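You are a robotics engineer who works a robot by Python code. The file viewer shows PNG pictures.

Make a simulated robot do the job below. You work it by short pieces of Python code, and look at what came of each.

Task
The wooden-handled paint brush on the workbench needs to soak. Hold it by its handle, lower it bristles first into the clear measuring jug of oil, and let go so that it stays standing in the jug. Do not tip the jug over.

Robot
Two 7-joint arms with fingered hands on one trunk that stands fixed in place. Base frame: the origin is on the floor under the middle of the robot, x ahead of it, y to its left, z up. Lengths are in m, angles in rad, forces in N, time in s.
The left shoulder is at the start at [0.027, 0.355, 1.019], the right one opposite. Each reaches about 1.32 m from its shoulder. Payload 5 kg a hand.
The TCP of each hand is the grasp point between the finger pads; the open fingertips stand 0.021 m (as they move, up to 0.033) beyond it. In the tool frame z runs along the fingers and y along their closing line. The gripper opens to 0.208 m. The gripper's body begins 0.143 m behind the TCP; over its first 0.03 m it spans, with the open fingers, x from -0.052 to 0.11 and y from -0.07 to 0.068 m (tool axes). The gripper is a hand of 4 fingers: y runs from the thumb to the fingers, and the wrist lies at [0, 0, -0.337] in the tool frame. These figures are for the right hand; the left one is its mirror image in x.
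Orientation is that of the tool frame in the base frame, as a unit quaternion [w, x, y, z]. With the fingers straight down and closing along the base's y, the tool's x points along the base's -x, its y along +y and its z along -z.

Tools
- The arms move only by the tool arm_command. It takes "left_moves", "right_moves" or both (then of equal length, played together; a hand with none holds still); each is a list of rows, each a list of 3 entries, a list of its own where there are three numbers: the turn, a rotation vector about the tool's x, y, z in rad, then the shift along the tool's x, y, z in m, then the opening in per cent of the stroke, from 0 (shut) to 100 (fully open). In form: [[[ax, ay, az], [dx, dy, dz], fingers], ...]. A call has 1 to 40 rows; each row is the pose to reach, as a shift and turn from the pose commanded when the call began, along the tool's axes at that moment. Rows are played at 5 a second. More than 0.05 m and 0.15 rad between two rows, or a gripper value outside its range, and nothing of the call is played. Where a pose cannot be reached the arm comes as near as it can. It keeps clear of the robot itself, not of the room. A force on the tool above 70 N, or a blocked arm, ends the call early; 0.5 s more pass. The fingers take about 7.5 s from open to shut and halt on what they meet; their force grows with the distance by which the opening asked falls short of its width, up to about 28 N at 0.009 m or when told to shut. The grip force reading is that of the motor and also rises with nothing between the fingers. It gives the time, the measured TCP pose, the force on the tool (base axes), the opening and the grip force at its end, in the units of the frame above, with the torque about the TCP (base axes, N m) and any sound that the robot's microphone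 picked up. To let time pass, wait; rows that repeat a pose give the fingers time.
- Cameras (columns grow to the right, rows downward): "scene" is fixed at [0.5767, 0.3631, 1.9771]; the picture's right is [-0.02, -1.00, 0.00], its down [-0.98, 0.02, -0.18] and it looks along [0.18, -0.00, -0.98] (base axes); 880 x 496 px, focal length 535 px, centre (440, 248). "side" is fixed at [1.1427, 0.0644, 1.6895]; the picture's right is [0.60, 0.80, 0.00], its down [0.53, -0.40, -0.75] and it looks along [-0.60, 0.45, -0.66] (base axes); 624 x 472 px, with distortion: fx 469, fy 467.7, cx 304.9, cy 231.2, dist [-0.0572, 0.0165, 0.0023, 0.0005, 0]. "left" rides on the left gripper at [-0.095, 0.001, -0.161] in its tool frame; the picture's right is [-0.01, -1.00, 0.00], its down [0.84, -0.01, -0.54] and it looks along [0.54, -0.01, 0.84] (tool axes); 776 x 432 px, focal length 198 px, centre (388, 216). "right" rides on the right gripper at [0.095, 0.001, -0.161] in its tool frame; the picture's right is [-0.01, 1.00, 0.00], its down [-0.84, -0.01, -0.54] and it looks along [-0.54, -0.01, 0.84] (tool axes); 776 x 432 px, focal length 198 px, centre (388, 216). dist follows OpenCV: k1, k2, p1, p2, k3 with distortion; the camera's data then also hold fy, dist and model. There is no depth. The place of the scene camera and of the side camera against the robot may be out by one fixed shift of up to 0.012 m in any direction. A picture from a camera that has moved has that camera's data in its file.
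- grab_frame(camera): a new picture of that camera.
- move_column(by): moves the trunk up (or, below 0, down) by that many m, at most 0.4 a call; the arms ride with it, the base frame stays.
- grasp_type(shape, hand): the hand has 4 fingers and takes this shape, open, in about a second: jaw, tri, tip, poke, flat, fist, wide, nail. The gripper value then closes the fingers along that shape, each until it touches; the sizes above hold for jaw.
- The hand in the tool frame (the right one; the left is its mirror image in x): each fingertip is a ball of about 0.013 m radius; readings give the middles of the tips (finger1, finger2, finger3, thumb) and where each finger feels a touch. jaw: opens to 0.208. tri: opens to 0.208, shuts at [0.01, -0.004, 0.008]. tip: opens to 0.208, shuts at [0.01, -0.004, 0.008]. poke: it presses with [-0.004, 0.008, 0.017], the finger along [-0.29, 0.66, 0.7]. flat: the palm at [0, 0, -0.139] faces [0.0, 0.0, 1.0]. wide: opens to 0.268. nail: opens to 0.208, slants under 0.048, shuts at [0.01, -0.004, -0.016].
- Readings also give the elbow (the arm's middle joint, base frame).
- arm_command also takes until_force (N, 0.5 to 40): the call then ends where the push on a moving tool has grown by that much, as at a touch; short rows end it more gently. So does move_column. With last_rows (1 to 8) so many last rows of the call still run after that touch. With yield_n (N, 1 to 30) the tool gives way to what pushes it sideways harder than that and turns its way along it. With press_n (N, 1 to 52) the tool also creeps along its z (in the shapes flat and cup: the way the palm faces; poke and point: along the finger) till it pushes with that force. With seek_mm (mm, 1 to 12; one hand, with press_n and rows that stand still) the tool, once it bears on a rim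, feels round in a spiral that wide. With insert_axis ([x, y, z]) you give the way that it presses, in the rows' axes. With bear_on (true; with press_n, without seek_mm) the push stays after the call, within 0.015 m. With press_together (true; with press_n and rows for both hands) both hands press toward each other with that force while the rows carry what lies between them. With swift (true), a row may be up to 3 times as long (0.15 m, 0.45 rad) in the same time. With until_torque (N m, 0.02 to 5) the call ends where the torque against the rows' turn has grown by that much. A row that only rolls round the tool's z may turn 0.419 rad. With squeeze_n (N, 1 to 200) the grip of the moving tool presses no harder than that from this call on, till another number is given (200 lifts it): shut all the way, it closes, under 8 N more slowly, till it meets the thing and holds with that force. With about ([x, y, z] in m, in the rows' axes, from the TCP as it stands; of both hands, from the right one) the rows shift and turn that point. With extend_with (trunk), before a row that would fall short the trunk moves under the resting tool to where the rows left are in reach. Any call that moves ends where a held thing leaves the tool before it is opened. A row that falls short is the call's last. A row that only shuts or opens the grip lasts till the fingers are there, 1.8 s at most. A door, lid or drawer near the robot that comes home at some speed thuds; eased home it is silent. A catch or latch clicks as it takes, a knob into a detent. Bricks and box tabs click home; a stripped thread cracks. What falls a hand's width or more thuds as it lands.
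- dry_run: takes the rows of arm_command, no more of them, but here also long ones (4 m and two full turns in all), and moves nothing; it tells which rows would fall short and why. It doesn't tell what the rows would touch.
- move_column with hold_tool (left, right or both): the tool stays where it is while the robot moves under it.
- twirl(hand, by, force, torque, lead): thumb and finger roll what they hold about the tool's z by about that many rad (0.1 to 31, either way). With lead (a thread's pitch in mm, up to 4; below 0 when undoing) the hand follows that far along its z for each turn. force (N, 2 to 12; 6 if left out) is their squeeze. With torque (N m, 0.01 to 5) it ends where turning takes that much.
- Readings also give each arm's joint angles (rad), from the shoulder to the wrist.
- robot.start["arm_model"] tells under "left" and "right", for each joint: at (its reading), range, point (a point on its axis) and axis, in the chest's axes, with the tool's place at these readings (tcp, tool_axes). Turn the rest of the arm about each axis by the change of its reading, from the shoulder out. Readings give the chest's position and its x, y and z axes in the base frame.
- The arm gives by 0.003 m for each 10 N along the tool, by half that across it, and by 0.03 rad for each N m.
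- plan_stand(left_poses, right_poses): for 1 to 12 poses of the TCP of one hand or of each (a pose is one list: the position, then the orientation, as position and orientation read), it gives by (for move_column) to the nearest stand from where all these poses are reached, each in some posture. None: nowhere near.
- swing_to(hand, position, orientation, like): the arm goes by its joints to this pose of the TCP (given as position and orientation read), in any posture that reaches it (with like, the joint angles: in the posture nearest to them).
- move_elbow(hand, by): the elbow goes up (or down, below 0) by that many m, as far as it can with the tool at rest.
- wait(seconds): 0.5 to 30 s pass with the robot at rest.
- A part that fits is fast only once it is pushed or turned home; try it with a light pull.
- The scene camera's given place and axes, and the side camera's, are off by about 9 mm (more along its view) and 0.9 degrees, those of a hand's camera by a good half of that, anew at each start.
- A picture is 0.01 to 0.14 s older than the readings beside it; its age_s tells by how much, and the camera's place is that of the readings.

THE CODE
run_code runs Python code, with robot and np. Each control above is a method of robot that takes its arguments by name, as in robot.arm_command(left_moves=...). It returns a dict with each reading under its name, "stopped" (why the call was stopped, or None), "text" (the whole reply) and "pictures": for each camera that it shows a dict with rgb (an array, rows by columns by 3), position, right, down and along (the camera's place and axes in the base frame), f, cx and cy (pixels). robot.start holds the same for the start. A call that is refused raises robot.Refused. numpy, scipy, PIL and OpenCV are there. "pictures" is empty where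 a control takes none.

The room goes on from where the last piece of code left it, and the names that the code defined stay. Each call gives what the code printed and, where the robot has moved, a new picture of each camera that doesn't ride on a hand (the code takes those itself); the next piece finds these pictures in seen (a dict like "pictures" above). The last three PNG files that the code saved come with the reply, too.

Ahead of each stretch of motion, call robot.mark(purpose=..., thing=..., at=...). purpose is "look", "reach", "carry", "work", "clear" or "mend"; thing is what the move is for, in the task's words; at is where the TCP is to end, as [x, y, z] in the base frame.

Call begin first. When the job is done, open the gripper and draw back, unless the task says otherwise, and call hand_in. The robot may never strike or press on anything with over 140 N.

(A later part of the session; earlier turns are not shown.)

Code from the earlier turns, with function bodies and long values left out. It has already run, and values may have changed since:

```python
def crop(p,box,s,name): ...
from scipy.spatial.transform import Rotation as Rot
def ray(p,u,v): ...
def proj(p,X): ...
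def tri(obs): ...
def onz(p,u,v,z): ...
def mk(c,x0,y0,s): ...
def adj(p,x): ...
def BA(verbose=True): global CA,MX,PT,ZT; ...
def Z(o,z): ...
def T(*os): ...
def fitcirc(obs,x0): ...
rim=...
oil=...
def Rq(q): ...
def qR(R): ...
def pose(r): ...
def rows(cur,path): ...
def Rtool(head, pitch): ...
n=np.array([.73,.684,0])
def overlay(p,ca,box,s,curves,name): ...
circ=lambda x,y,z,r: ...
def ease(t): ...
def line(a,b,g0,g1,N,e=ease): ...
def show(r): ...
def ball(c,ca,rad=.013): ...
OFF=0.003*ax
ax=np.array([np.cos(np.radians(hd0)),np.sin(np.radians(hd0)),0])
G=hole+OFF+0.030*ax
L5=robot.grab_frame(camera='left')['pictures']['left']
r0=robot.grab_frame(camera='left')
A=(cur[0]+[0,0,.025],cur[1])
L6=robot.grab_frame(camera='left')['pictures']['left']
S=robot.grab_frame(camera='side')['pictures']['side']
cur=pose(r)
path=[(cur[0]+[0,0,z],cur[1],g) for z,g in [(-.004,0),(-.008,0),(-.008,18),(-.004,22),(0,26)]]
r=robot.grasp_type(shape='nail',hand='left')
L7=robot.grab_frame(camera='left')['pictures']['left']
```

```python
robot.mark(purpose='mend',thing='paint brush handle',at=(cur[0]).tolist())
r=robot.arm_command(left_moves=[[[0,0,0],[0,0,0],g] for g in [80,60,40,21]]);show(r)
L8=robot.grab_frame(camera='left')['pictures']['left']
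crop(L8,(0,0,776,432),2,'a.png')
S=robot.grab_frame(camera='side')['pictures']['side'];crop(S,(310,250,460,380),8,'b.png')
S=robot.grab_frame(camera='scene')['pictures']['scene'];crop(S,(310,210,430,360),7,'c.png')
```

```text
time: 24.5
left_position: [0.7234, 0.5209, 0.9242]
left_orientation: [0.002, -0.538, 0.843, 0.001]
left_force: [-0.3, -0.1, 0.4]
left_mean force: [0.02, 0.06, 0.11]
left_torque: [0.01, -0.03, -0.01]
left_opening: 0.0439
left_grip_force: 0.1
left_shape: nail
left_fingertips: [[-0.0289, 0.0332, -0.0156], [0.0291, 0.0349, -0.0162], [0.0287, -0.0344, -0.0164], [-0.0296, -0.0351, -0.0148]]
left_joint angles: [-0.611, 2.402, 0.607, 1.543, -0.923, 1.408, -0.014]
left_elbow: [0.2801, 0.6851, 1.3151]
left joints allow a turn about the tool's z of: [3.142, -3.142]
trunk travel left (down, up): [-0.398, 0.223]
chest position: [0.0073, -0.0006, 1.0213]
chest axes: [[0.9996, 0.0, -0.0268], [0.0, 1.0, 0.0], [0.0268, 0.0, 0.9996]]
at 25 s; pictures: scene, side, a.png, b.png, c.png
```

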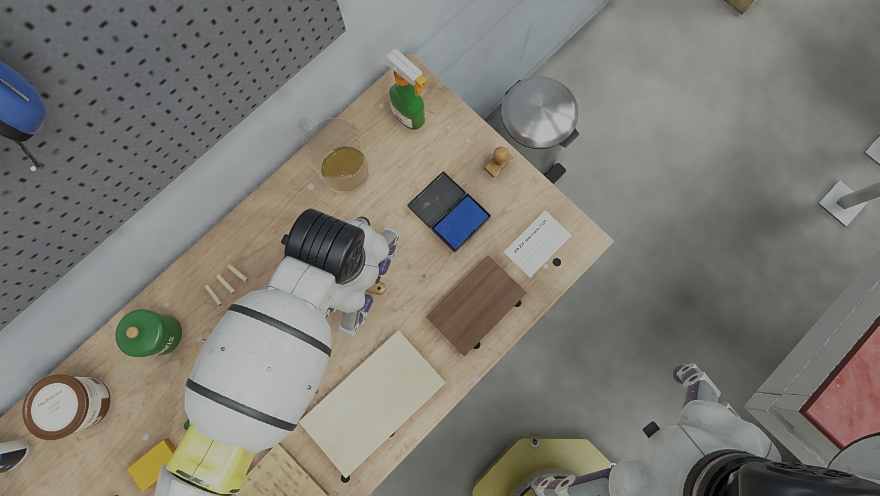

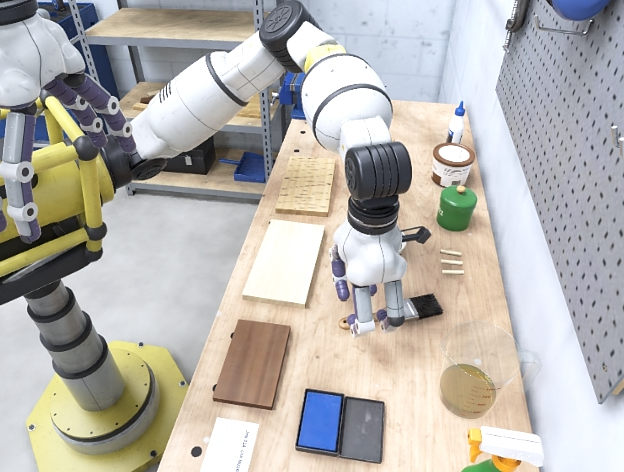

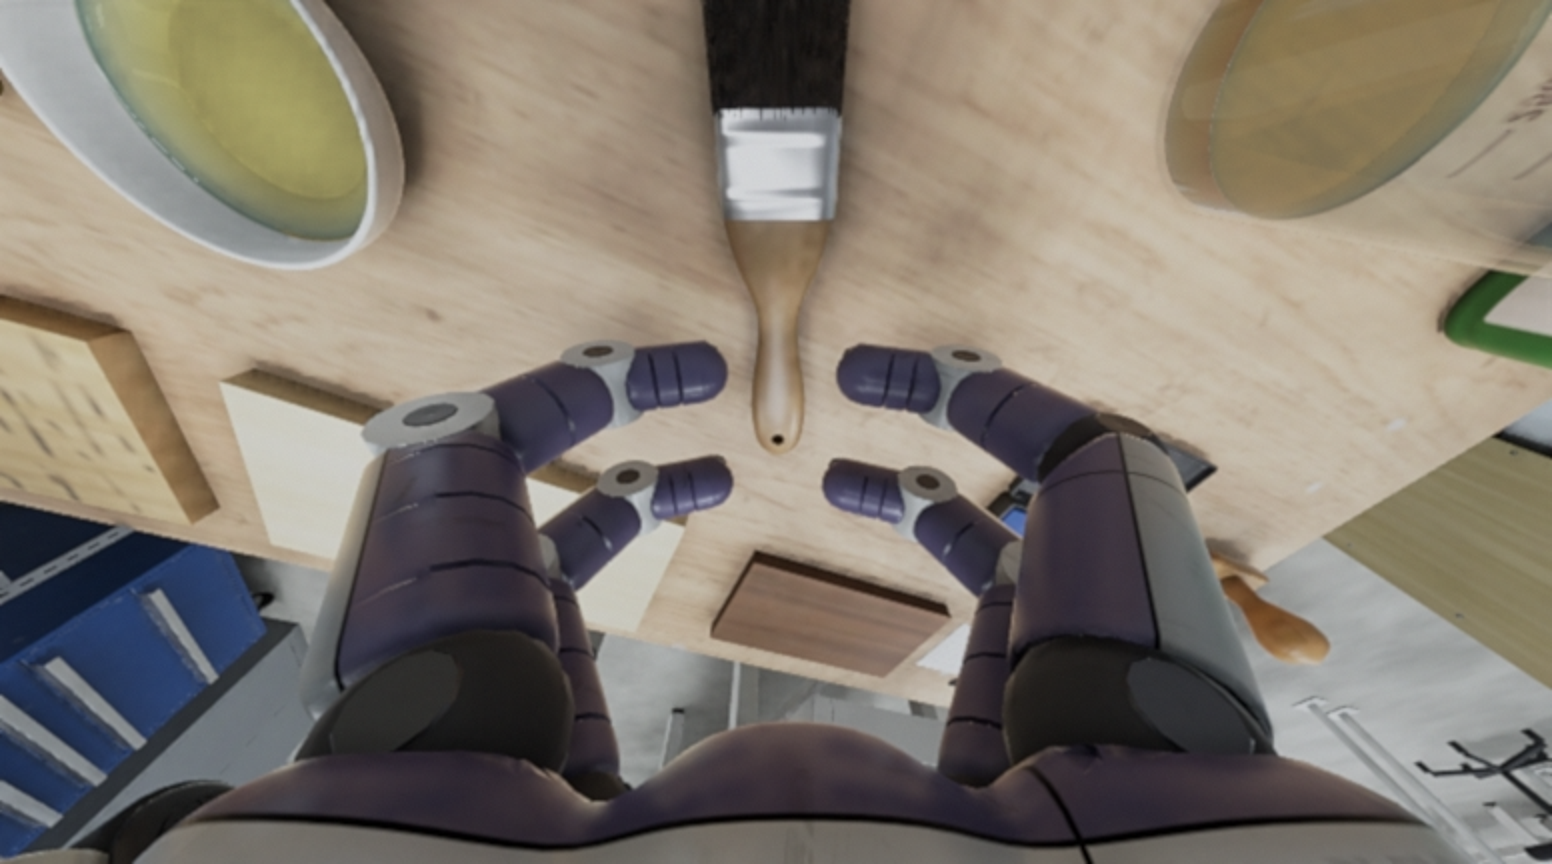

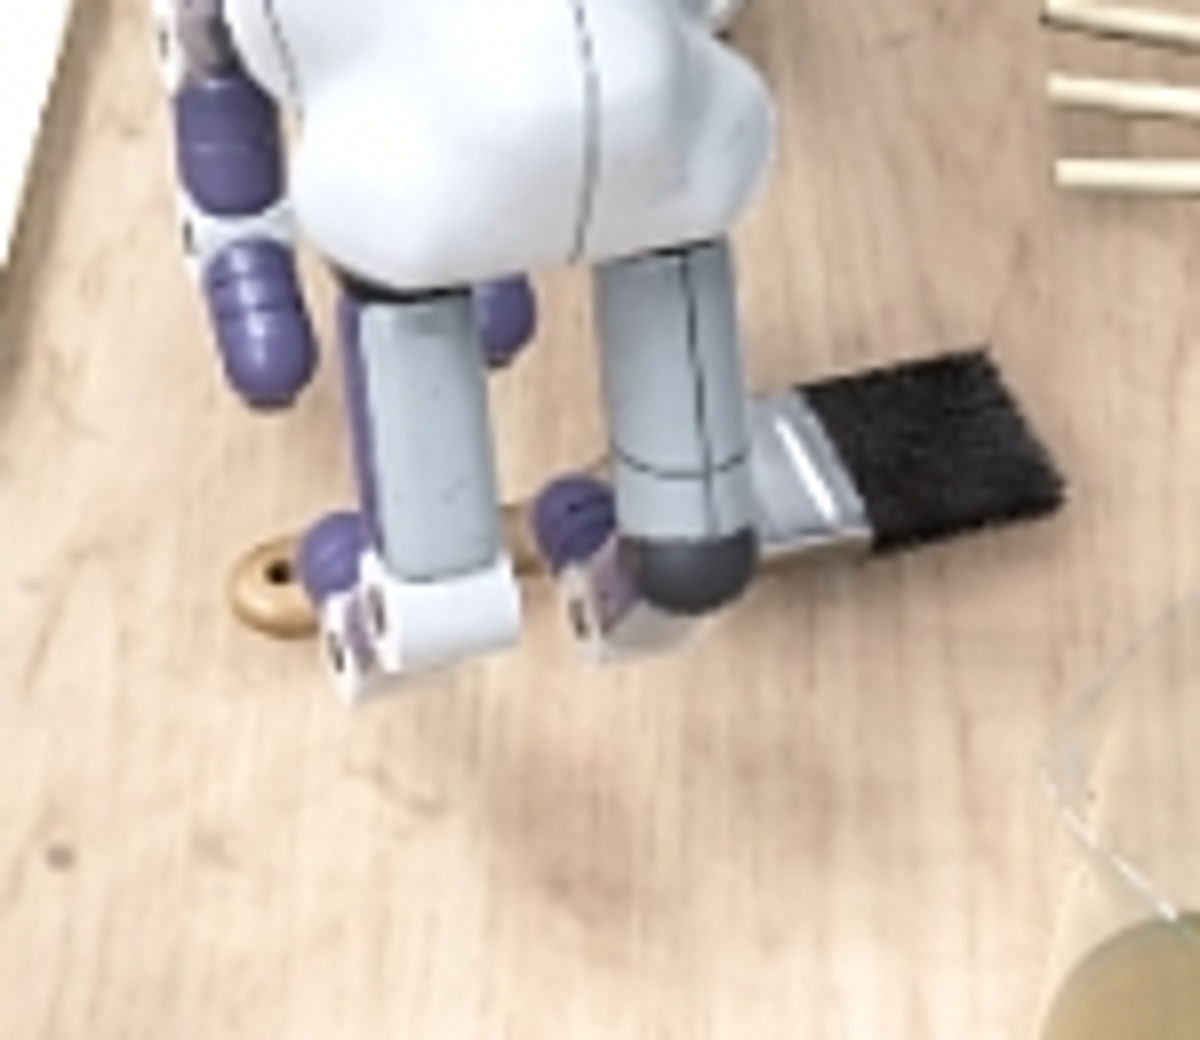

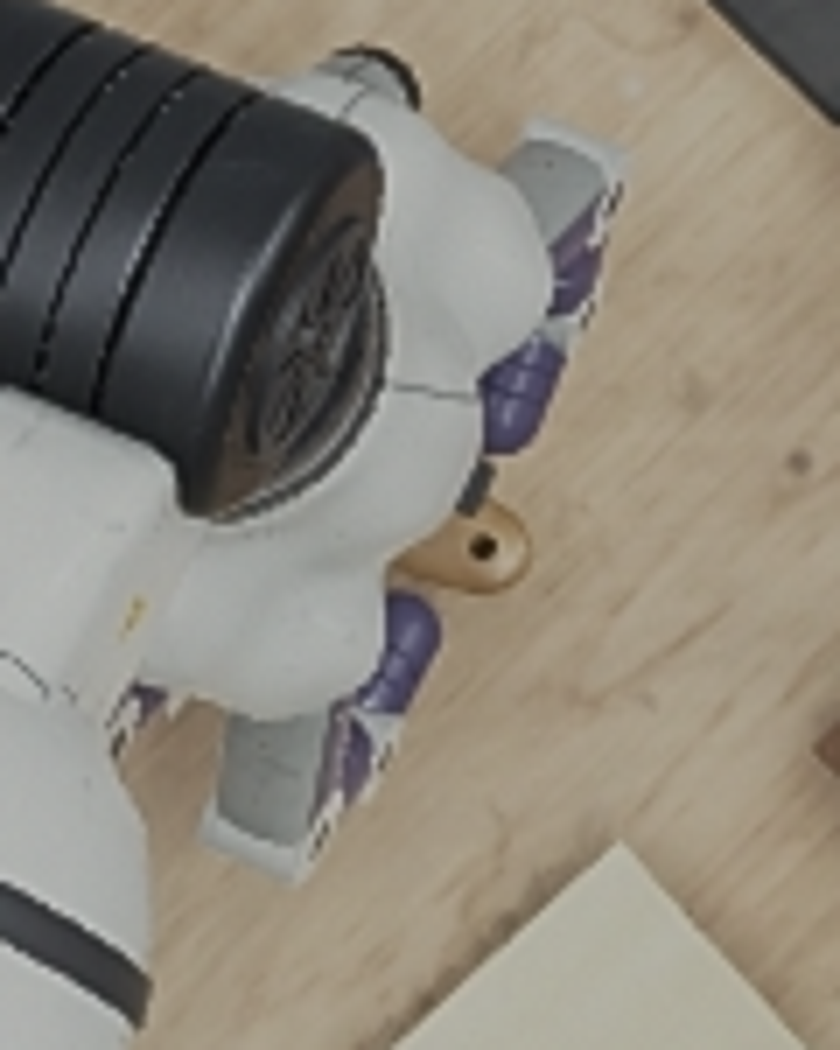

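```python
robot.mark(purpose='reach',thing='paint brush handle',at=[cur[0][0],cur[0][1],0.880])
G=cur[0]+0.001*ax
zs=[.919,.914,.909,.904,.899,.894,.889,.886,.884,.8825,.881,.880,.879,.878,.877,.876,.875,.874]
r=robot.arm_command(left_moves=rows(cur,[(np.array([G[0],G[1],z]),Rtool(65.1,0),21) for z in zs]),until_force=3);show(r)
L9=robot.grab_frame(camera='left')['pictures']['left']
crop(L9,(200,0,580,300),4,'a.png')
```

```text
time: 28.5
left_position: [0.7243, 0.5208, 0.8772]
left_orientation: [0.002, -0.538, 0.843, 0.001]
left_force: [-0.8, -0.5, 0.1]
left_torque: [0.0, -0.03, -0.02]
left_opening: 0.0442
left_grip_force: 0.0
left_shape: nail
left_fingertips: [[-0.0289, 0.0332, -0.0156], [0.0291, 0.035, -0.0155], [0.0287, -0.0344, -0.0164], [-0.0305, -0.0344, -0.0165]]
left_touch: [-, -, [0.0352, -0.0253, -0.0031], -]
left_joint angles: [-0.644, 2.389, 0.581, 1.583, -0.949, 1.337, 0.002]
left_elbow: [0.2918, 0.689, 1.3035]
left joints allow a turn about the tool's z of: [3.142, -3.142]
trunk travel left (down, up): [-0.398, 0.223]
chest position: [0.0073, -0.0006, 1.0213]
chest axes: [[0.9996, 0.0, -0.0268], [0.0, 1.0, 0.0], [0.0268, 0.0, 0.9996]]
stopped in row 17 (left hand): the force on the tool changed by as much as was asked; the commanded pose now lies on the row's line, as far along as the tool got
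at 28 s; pictures: scene, side, a.png
```

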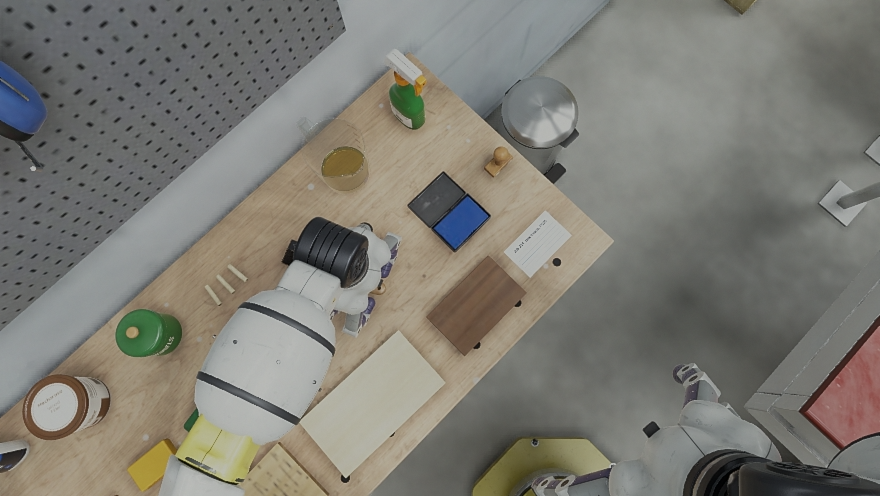

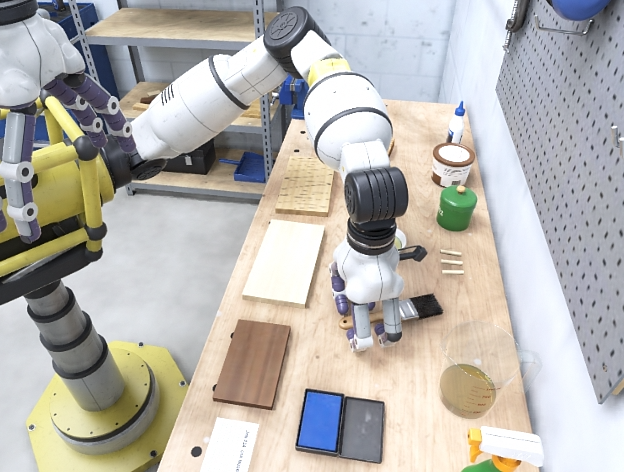

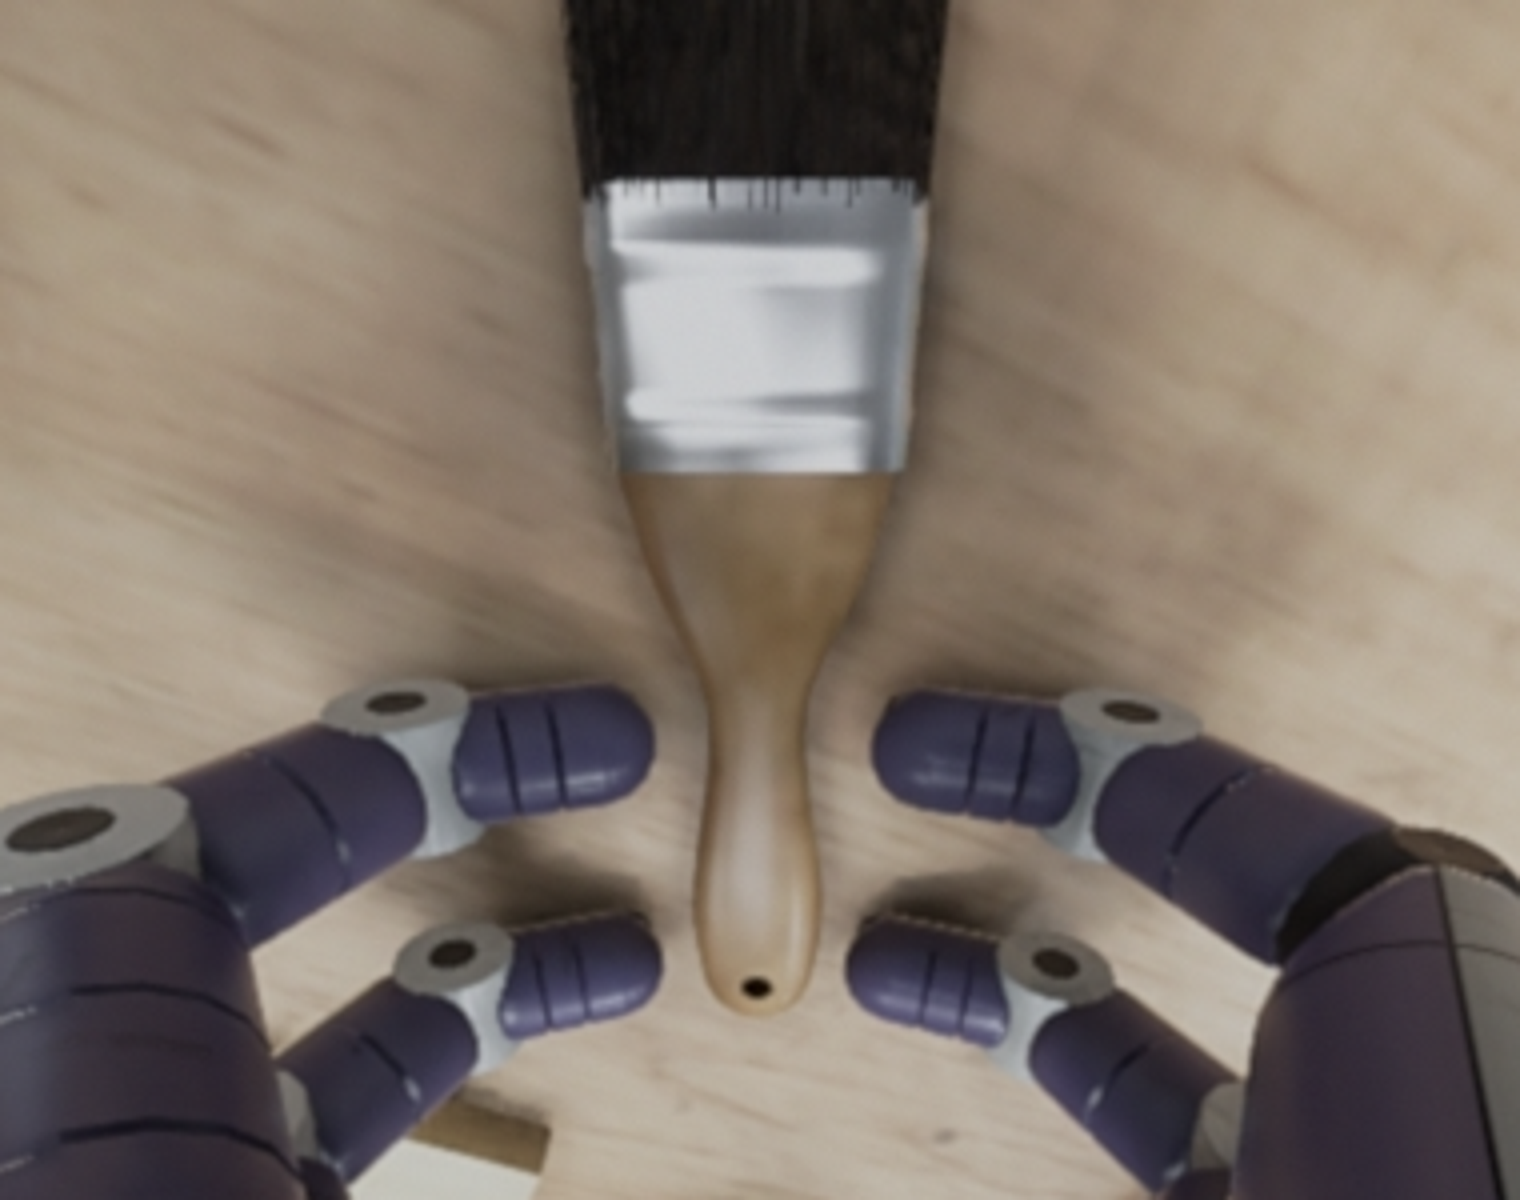

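```python
r=robot.arm_command(left_moves=[[[0,0,0],[0,0,0],21]]*2+[[[0,0,0],[0,0,0],0]]*6,squeeze_n=16,press_n=4);show(r)
L10=robot.grab_frame(camera='left')['pictures']['left']
crop(L10,(200,0,580,300),4,'a.png')
```

```text
time: 31.6
left_position: [0.724, 0.5219, 0.8771]
left_orientation: [0.001, -0.538, 0.843, -0.001]
left_force: [-0.9, 0.5, 2.4]
left_mean force: [0.32, -0.1, 3.65]
left_torque: [-0.03, 0.01, -0.02]
left_opening: 0.0209
left_grip_force: 16.4
left_shape: nail
left_fingertips: [[-0.029, 0.0212, -0.017], [0.029, 0.0236, -0.0161], [0.0289, -0.0244, -0.0163], [-0.0298, -0.0208, -0.0175]]
left_touch: [[-0.0295, 0.0122, -0.0143], [0.0253, 0.0146, -0.0144], [0.026, -0.0158, -0.0144], [-0.0273, -0.0109, -0.0152]]
left_joint angles: [-0.648, 2.389, 0.581, 1.583, -0.948, 1.333, 0.0]
left_elbow: [0.292, 0.6896, 1.3021]
left joints allow a turn about the tool's z of: [3.142, -3.142]
trunk travel left (down, up): [-0.398, 0.223]
chest position: [0.0072, -0.0006, 1.0213]
chest axes: [[0.9996, 0.0, -0.0267], [0.0, 1.0, 0.0], [0.0267, 0.0, 0.9996]]
at 32 s; pictures: scene, side, a.png
```

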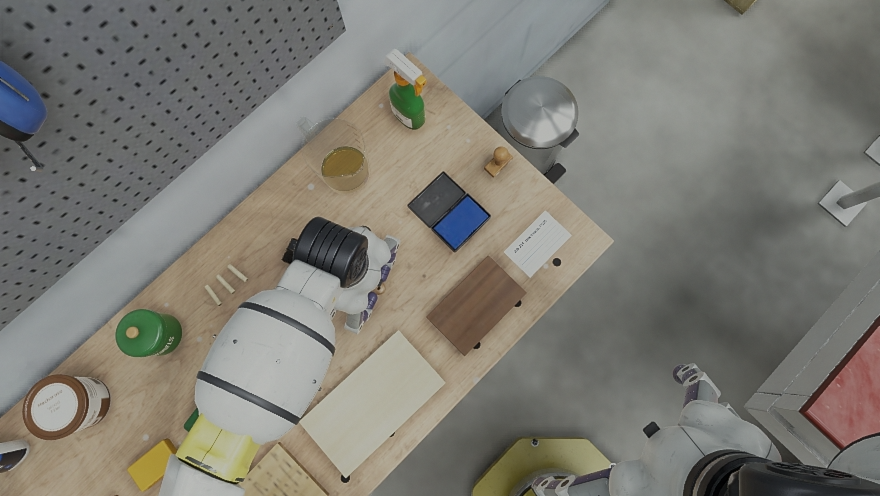

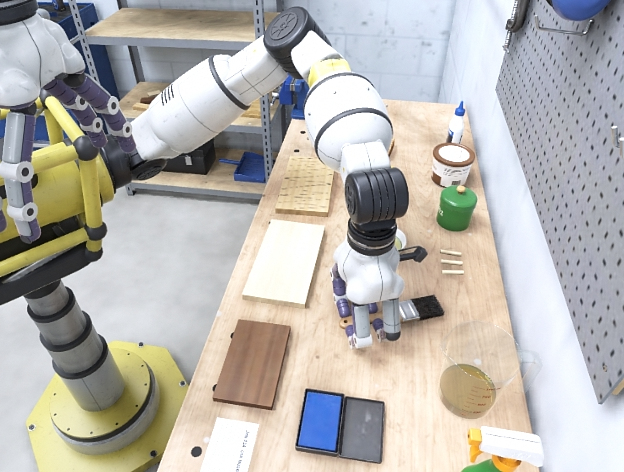

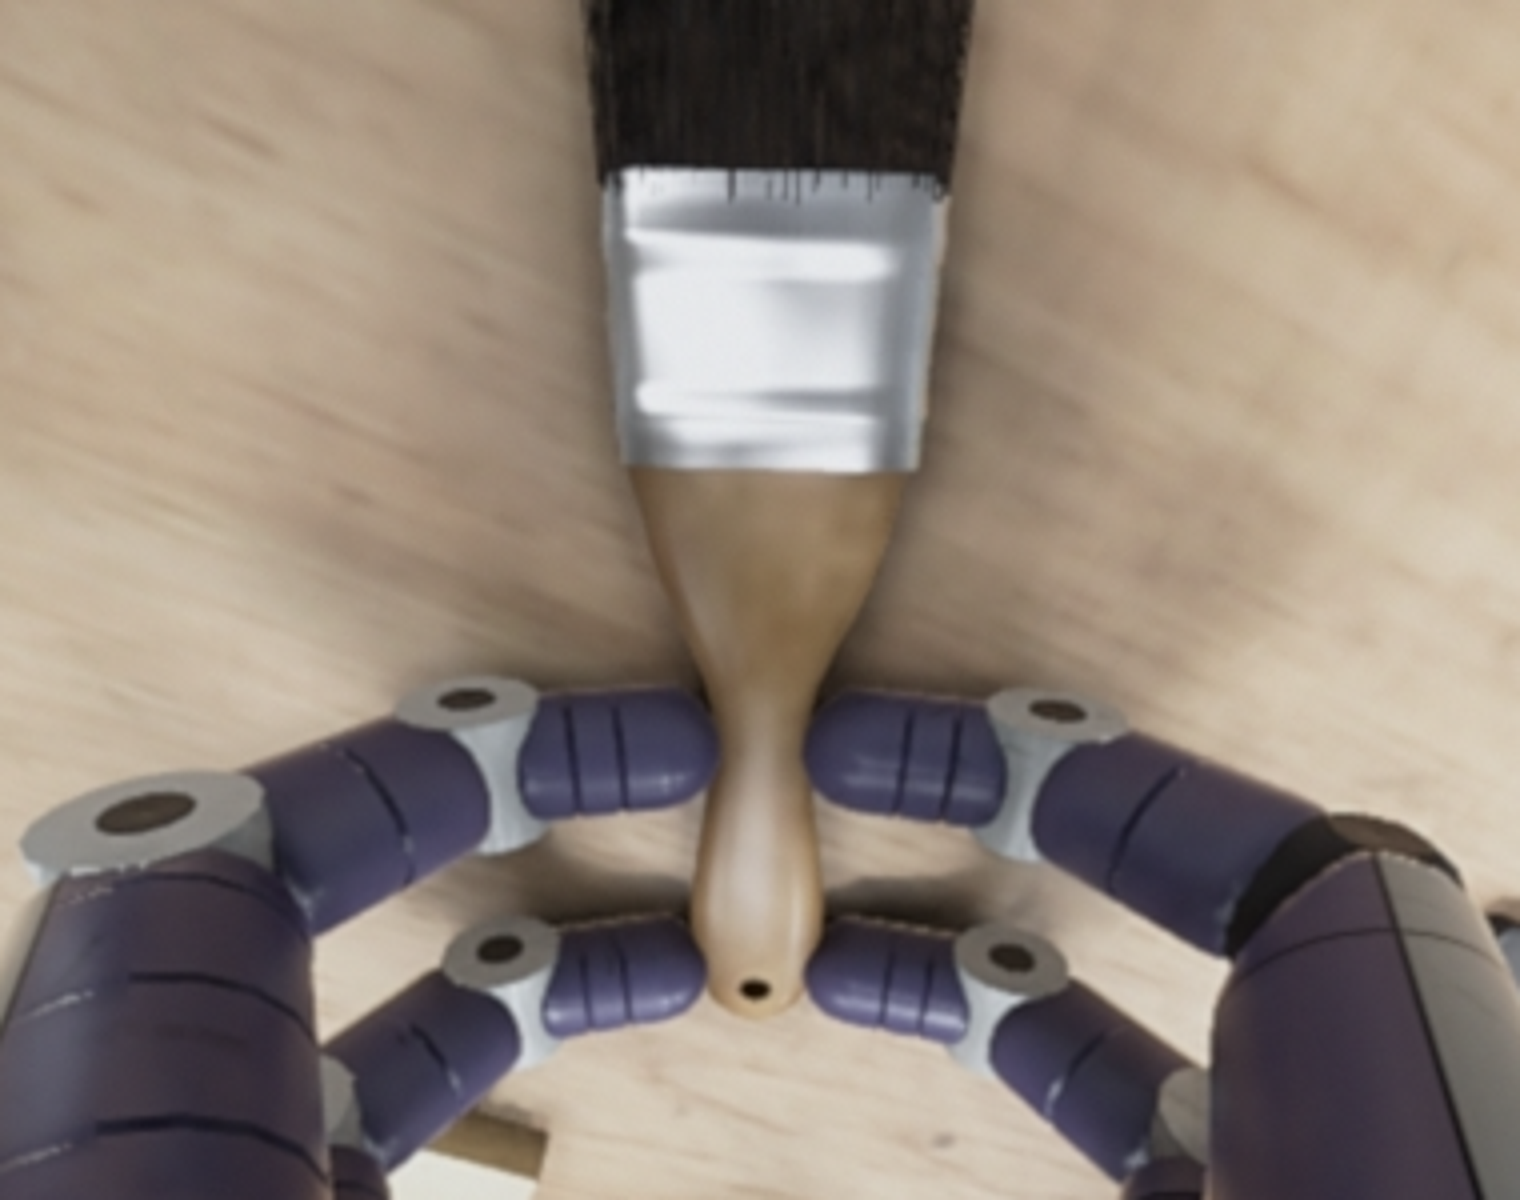

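```python
cur=(np.array([G[0],G[1],0.8768]),Rtool(65.1,0))
A=(cur[0]+[0,0,.048],cur[1])
robot.mark(purpose='carry',thing='paint brush',at=A[0].tolist())
r=robot.arm_command(left_moves=rows(cur,[(cur[0]+[0,0,z],cur[1],0) for z in [.003,.009,.016,.024,.032,.040,.048]]));show(r);cur=A
L11=robot.grab_frame(camera='left')['pictures']['left']
crop(L11,(200,0,580,300),4,'a.png')
S=robot.grab_frame(camera='side')['pictures']['side'];crop(S,(320,250,560,440),5,'b.png')
```

```text
time: 33.5
left_position: [0.7245, 0.5207, 0.9228]
left_orientation: [0.002, -0.537, 0.843, 0.0]
left_force: [0.1, -0.5, -0.7]
left_torque: [-0.03, 0.04, 0.03]
left_opening: 0.0206
left_grip_force: 16.2
left_shape: nail
left_fingertips: [[-0.029, 0.0212, -0.017], [0.029, 0.0236, -0.0161], [0.0289, -0.0244, -0.0163], [-0.0298, -0.0208, -0.0175]]
left_touch: [[-0.0281, 0.0109, -0.0136], [0.0255, 0.0154, -0.0143], [0.0263, -0.0158, -0.0147], [-0.0277, -0.0113, -0.0147]]
left_joint angles: [-0.625, 2.389, 0.63, 1.543, -0.941, 1.417, -0.007]
left_elbow: [0.2834, 0.6878, 1.3088]
left joints allow a turn about the tool's z of: [3.142, -3.142]
trunk travel left (down, up): [-0.398, 0.223]
chest position: [0.0073, -0.0007, 1.0217]
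chest axes: [[0.9996, 0.0, -0.0267], [0.0, 1.0, 0.0001], [0.0267, -0.0001, 0.9996]]
at 33 s; pictures: scene, side, a.png, b.png
```

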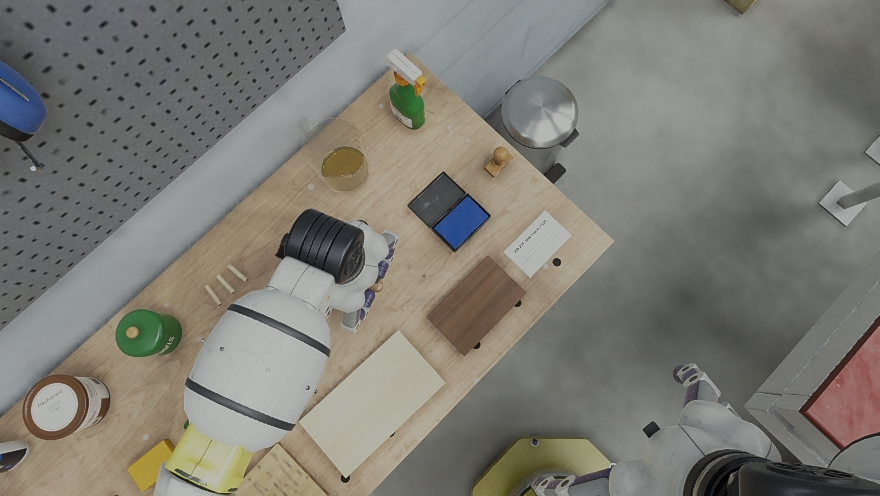

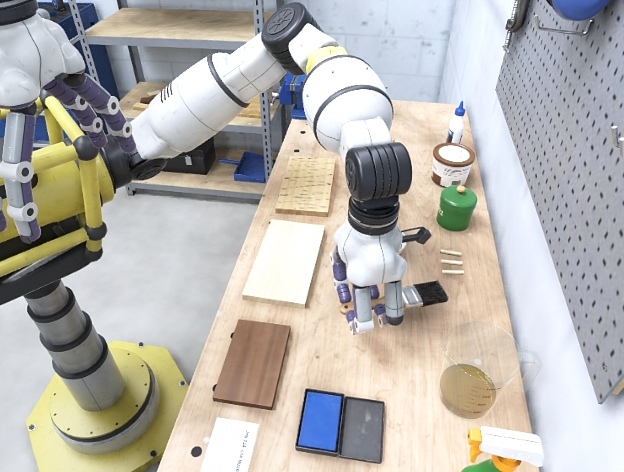

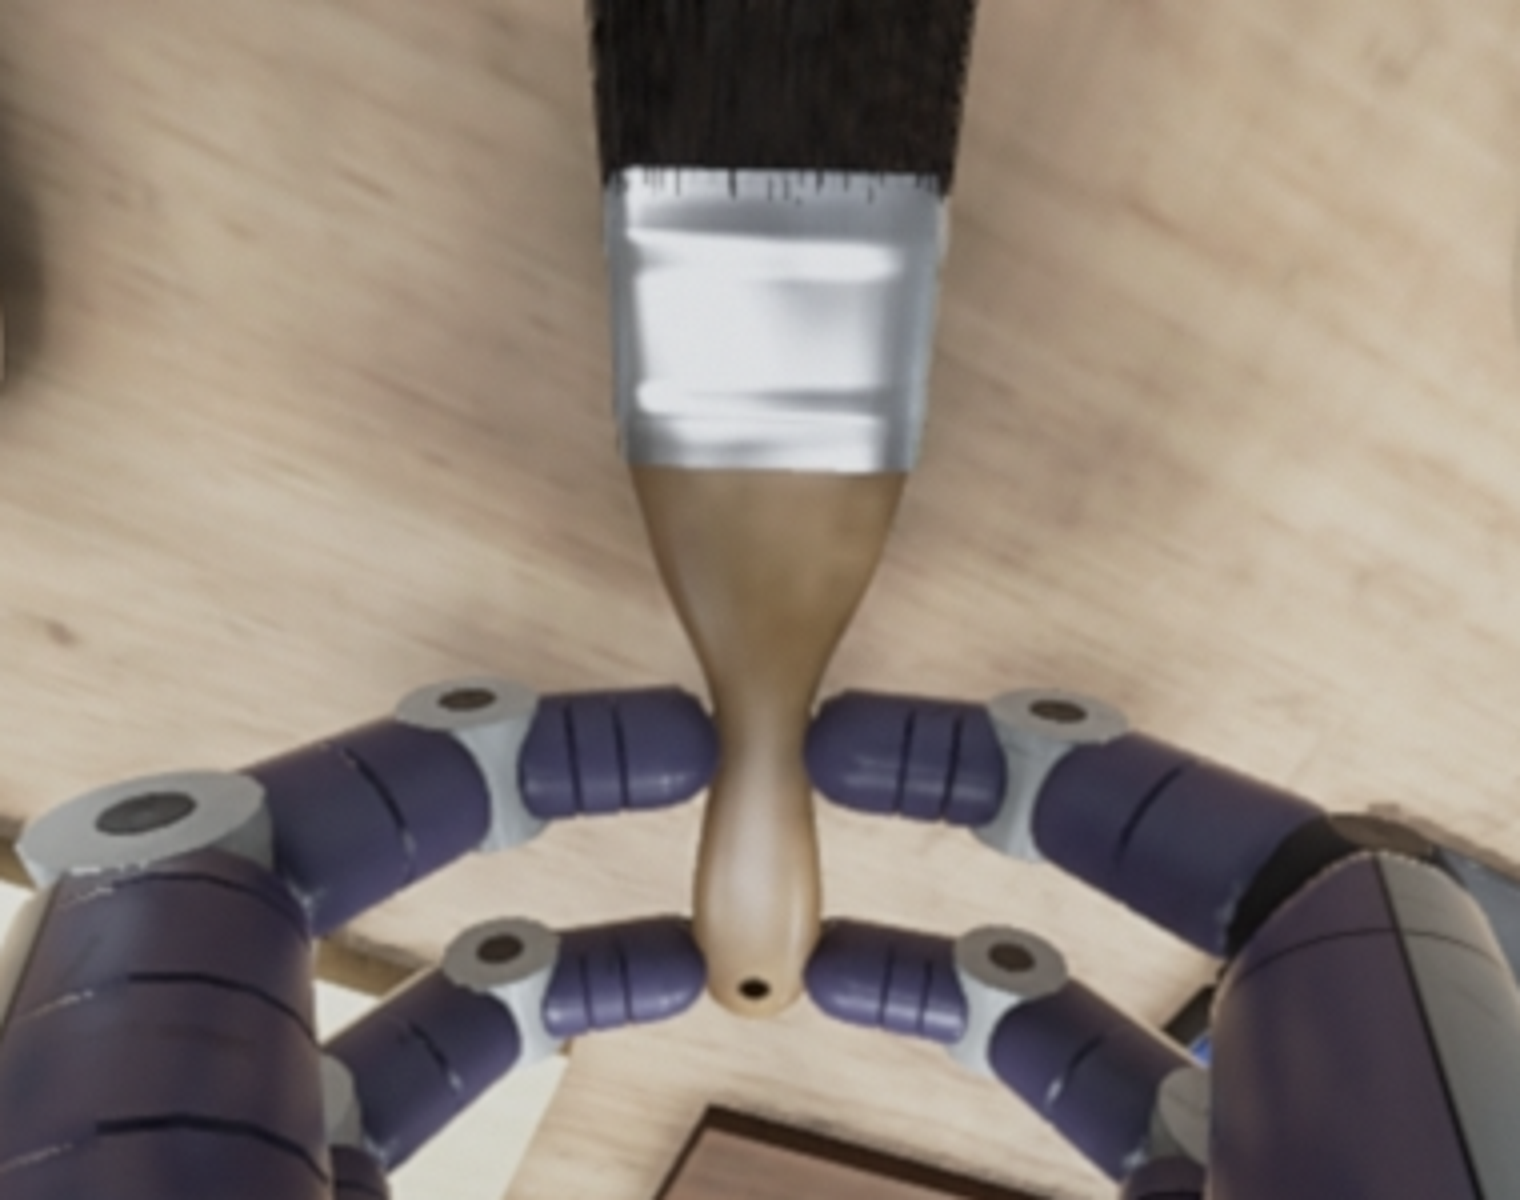

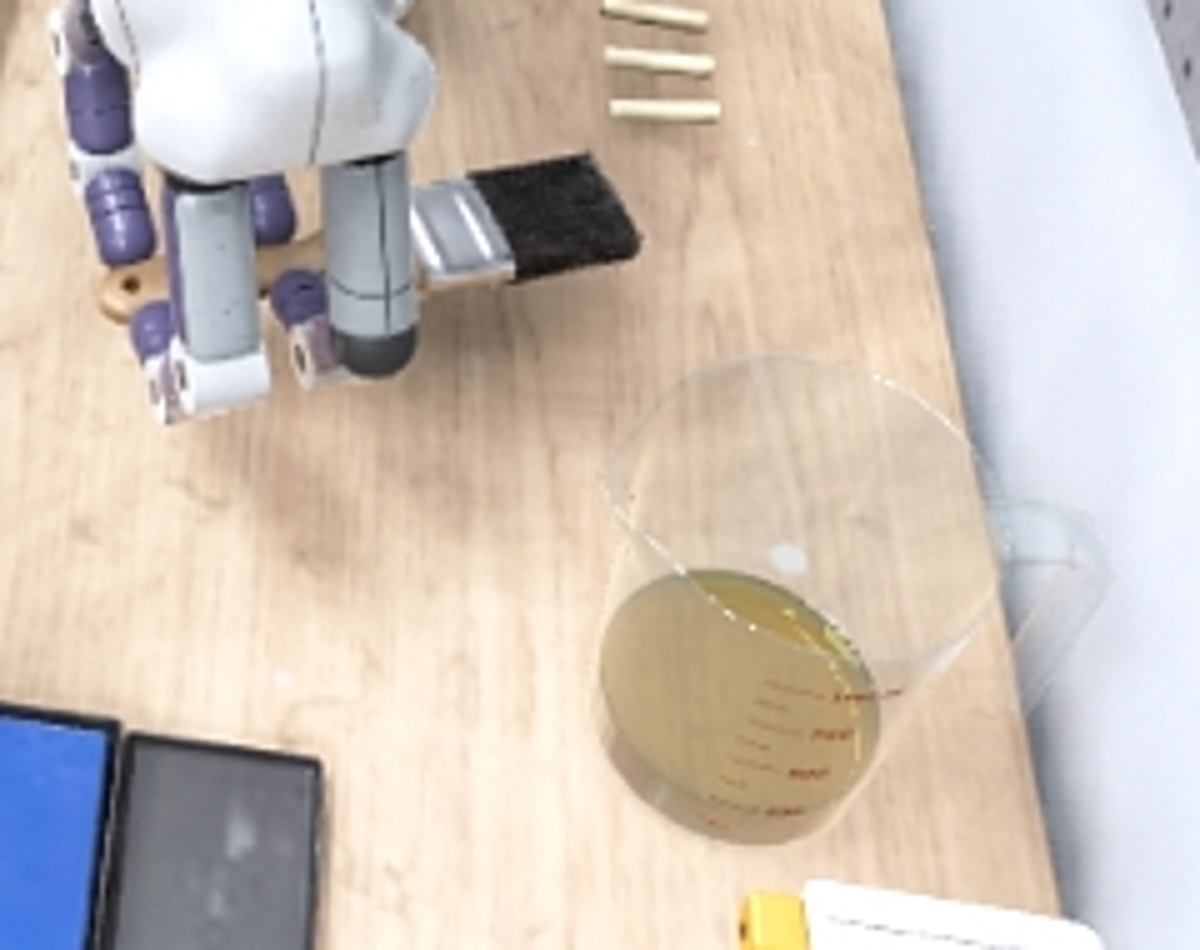

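```python
rimfit,_=fitcirc(rim,[.96,.56,1.03,.06]);print(rimfit,fitcirc(oil,[.95,.56,.92,.05])[0])
JC=np.array([rimfit[0],rimfit[1],0])+OFF
p,R=pose(r);CA['L11']=adj(L11,MX['left']);l11=mk('L11',200,0,4);s5=mk('side',320,250,5)
for k,o in {'hole':(l11(754,989),s5(130,284)),'f3':(l11(942,175),s5(513,262)),'f4':(l11(616,168),s5(467,176))}.items():
    X,e=T(*o);print(k,R.inv().apply(X+OFF-p),e)
for o in [s5(641,238),s5(588,152)]: print(R.inv().apply(Z(o,p[2]+.018)+OFF-p))
TIP=np.array([-0.175,-0.001,-0.0115])
hd=196;pit=83
Rf=Rtool(hd,pit);h=-np.array([np.cos(np.radians(hd)),np.sin(np.radians(hd)),0])
Ph=JC+0.010*h+[0,0,1.058]-Rf.apply(TIP)
N=32;path=[]
for t in np.arange(1,N+1)/N:
    e=ease(t);ez=ease(min(1,t/0.75))*0.5+0.5*(1-(1-min(1,t/0.8))**2);exy=ease(np.clip((t-.15)/.85,0,1))
    P=cur[0]+(Ph-cur[0])*[exy,exy,ez]
    path.append((P,Rtool(65.1+(hd-65.1)*e,pit*e),0))
pts=np.array([[-.175,.025,-.011],[-.175,-.025,-.011],[.047,0,-.011],[-.11,0,-.16]]+[[sx*.042,sy*y,z] for sx in(1,-1) for sy in (1,-1) for y,z in[(.06,-.012),(.098,-.055),(.07,-.15)]]+[[0,0,-.337]])
for P,Rr,g in path[1::3]:
    W=P+Rr.apply(pts);print(P,'tip',W[:2].mean(0),'rjug',np.linalg.norm(W[:2,:2]-JC[:2],axis=1).min().round(3),'wall',(1.177-(W@n).max()).round(3),'wrist',W[-1])
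print(robot.dry_run(left_moves=rows(cur,path+[(Ph-[0,0,.165],Rf,0),(Ph-[0,0,.10]-.2*h,Rf,0)]))['text'])
```

```text
[0.9636 0.5557 1.0239 0.0588] [0.9642 0.5562 0.9037 0.0494]
hole [ 0.0345  0.0004 -0.0166] [np.float64(0.0003563920511957684), np.float64(0.00035639205119549866)]
f3 [-0.1197 -0.0231 -0.016 ] [np.float64(0.0005475812771254477), np.float64(0.0005475812771254701)]
f4 [-0.119   0.0235 -0.0173] [np.float64(0.0008795623339415457), np.float64(0.0008795623339413911)]
[-0.1743 -0.0241 -0.0174]
[-0.1731  0.0247 -0.0175]
[0.7239 0.5218 0.9507] tip [0.7936 0.6825 0.9589] rjug 0.187 wall 0.121 wrist [0.7261 0.5268 1.2877]
[0.724  0.5218 0.9958] tip [0.7732 0.69   0.9901] rjug 0.209 wall 0.128 wrist [0.7329 0.5525 1.3312]
[0.7347 0.5236 1.045 ] tip [0.7481 0.6961 1.0164] rjug 0.235 wall 0.138 wrist [0.7406 0.599  1.3734]
[0.7612 0.5281 1.0947] tip [0.73   0.6908 1.0374] rjug 0.251 wall 0.145 wrist [0.7367 0.6557 1.4057]
[0.799  0.5344 1.1415] tip [0.727  0.6679 1.0534] rjug 0.248 wall 0.117 wrist [0.71   0.6993 1.4216]
[0.8433 0.5419 1.1817] tip [0.7482 0.6316 1.0648] rjug 0.219 wall 0.093 wrist [0.6688 0.7065 1.4183]
[0.8898 0.5497 1.2117] tip [0.7948 0.5949 1.0714] rjug 0.17 wall 0.069 wrist [0.6353 0.6707 1.3965]
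[0.9339 0.5571 1.2279] tip [0.8564 0.5697 1.0712] rjug 0.11 wall 0.057 wrist [0.6277 0.6069 1.3596]
[0.971  0.5634 1.2303] tip [0.9162 0.5596 1.0638] rjug 0.053 wall 0.046 wrist [0.6458 0.5411 1.3156]
[0.9966 0.5677 1.2303] tip [0.9592 0.5592 1.0592] rjug 0.024 wall 0.035 wrist [0.6721 0.4942 1.2833]
[1.0062 0.5693 1.2303] tip [0.9752 0.5604 1.0579] rjug 0.026 wall 0.032 wrist [0.6847 0.4771 1.2714]
left hand would fall short: row 33, 34 (row 33: joint 1, 7 at its end (1 is at the shoulder); short by 0.033 m and 0.017 rad; another posture of the arm reaches the last pose; with extend_with the robot looks for a place from which the rows are in reach)
left fingertips at the last pose, as now bent (base frame): [[0.8, 0.488, 1.101], [0.808, 0.487, 1.158], [0.795, 0.533, 1.158], [0.789, 0.529, 1.1]]
at 33 s; pictures: scene, side
```

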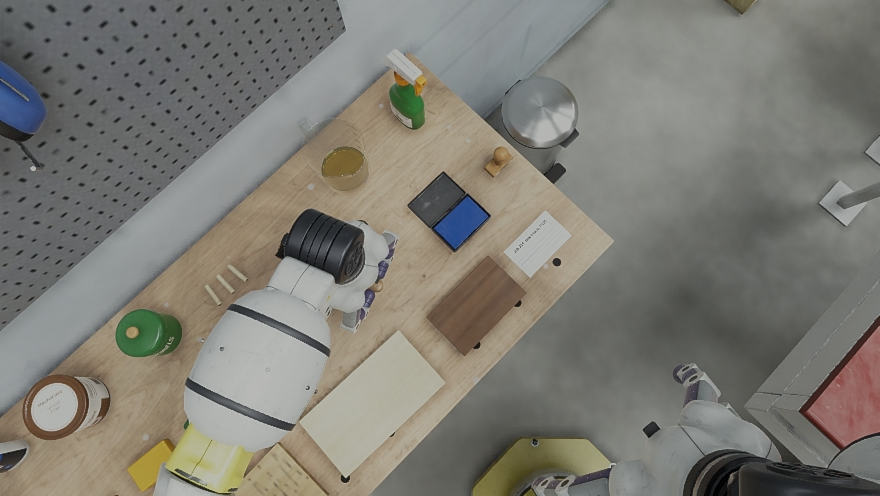

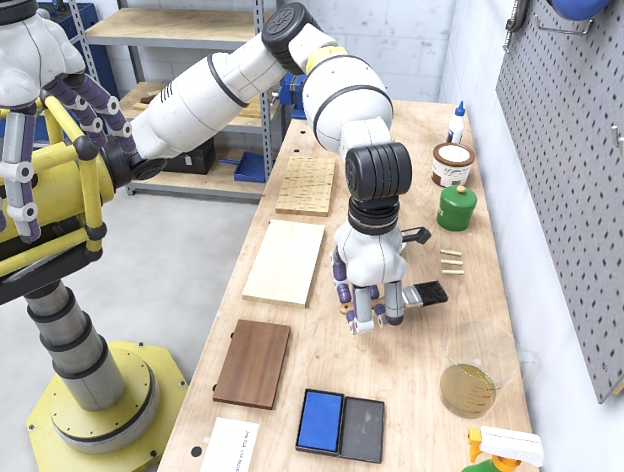

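```python
def plan(hd,pit,off=0.010,N=30):
    Rf=Rtool(hd,pit);h=-np.array([np.cos(np.radians(hd)),np.sin(np.radians(hd)),0])
    Ph=JC+off*h+[0,0,1.058]-Rf.apply(TIP);path=[]
    for t in np.arange(1,N+1)/N:
        e=ease(t);ez=ease(min(1,t/0.75))*0.5+0.5*(1-(1-min(1,t/0.8))**2);exy=ease(np.clip((t-.15)/.85,0,1))
        path.append((cur[0]+(Ph-cur[0])*[exy,exy,ez],Rtool(65.1+(hd-65.1)*e,pit*e),0))
    return path,Ph,Rf,h
for hd in [150,160,170,180,190,205,220]:
  for pit in [78,85]:
    path,Ph,Rf,h=plan(hd,pit)
    ext=[(Ph-[0,0,z],Rf,0) for z in [.04,.08,.12,.15,.17]]+[(Ph-[0,0,.14]-.05*h,Rf,0),(Ph-[0,0,.08]-.15*h,Rtool(hd-10,pit-15),0)]
    t=robot.dry_run(left_moves=rows(cur,path+ext))['text'].split('\n')[0]
    print(hd,pit,'wall',(1.177-((Ph+Rf.apply(pts))@n).max()).round(3),t[:160])
M=robot.start['arm_model']['left'];lim=np.array(M['range'])
def FK(q,cp=np.array(r['chest position']),cR=np.array(r['chest axes']).T):
    Rm=np.eye(3);t=np.zeros(3);js=[]
    for i in range(7):
        a=np.array(M['axis'][i]);a/=np.linalg.norm(a);pt=np.array(M['point'][i]);js.append(cp+cR@(Rm@pt+t))
        Ri=Rot.from_rotvec(a*(q[i]-M['at'][i])).as_matrix();t=t+Rm@(pt-Ri@pt);Rm=Rm@Ri
    return cp+cR@(Rm@np.array(M['tcp'])+t),cR@Rm@np.array(M['tool_axes']).T,np.array(js)
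q0=np.array(r['left_joint angles']);print(FK(q0)[:2],FK(q0,cR=np.array(r['chest axes']))[:2],pose(r)[0],pose(r)[1].as_matrix())
```

```text
150 78 wall -0.006 every row is in reach
150 85 wall 0.002 every row is in reach
160 78 wall -0.002 every row is in reach
160 85 wall 0.011 every row is in reach
170 78 wall 0.006 every row is in reach
170 85 wall 0.022 every row is in reach
180 78 wall 0.01 every row is in reach
180 85 wall 0.03 every row is in reach
190 78 wall 0.013 every row is in reach
190 85 wall 0.035 left hand would fall short: row 34, 35, 36 (row 34: joint 1, 7 at its end (1 is at the shoulder); short by 0.021 m and 0.017 rad; another posture of the arm rea
205 78 wall 0.02 left hand would fall short: row 34, 35, 36 (row 34: joint 1, 7 at its end (1 is at the shoulder); short by 0.012 m and 0.017 rad; another posture of the arm rea
205 85 wall 0.045 left hand would fall short: row 33, 34, 35, 36 (row 33: joint 1, 7 at its end (1 is at the shoulder); short by 0.043 m and 0.017 rad; another posture of the arm
220 78 wall 0.033 left hand would fall short: row 33, 34, 35, 36, 37 (row 33: joint 1, 7 at its end (1 is at the shoulder); short by 0.041 m and 0.017 rad; another posture of the
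220 85 wall 0.059 left hand would fall short: row 32, 33, 34, 35, 36, 37 (row 32: joint 1, 7 at its end (1 is at the shoulder); short by 0.042 m and 0.017 rad; another posture of
(array([0.7244, 0.5207, 0.9229]), array([[-0.4226, -0.9062,  0.001 ],
       [-0.9063,  0.4226,  0.0035],
       [-0.0037,  0.0006, -0.9999]])) (array([0.7287, 0.5207, 0.9612]), array([[-0.4218, -0.905 ,  0.0544],
       [-0.9063,  0.4226,  0.0033],
       [-0.0261, -0.0478, -0.9984]])) [0.7245 0.5207 0.9228] [[-0.4227 -0.9063  0.0034]
 [-0.9063  0.4227  0.0022]
 [-0.0034 -0.0022 -1.    ]]
at 33 s; pictures: scene, side
```

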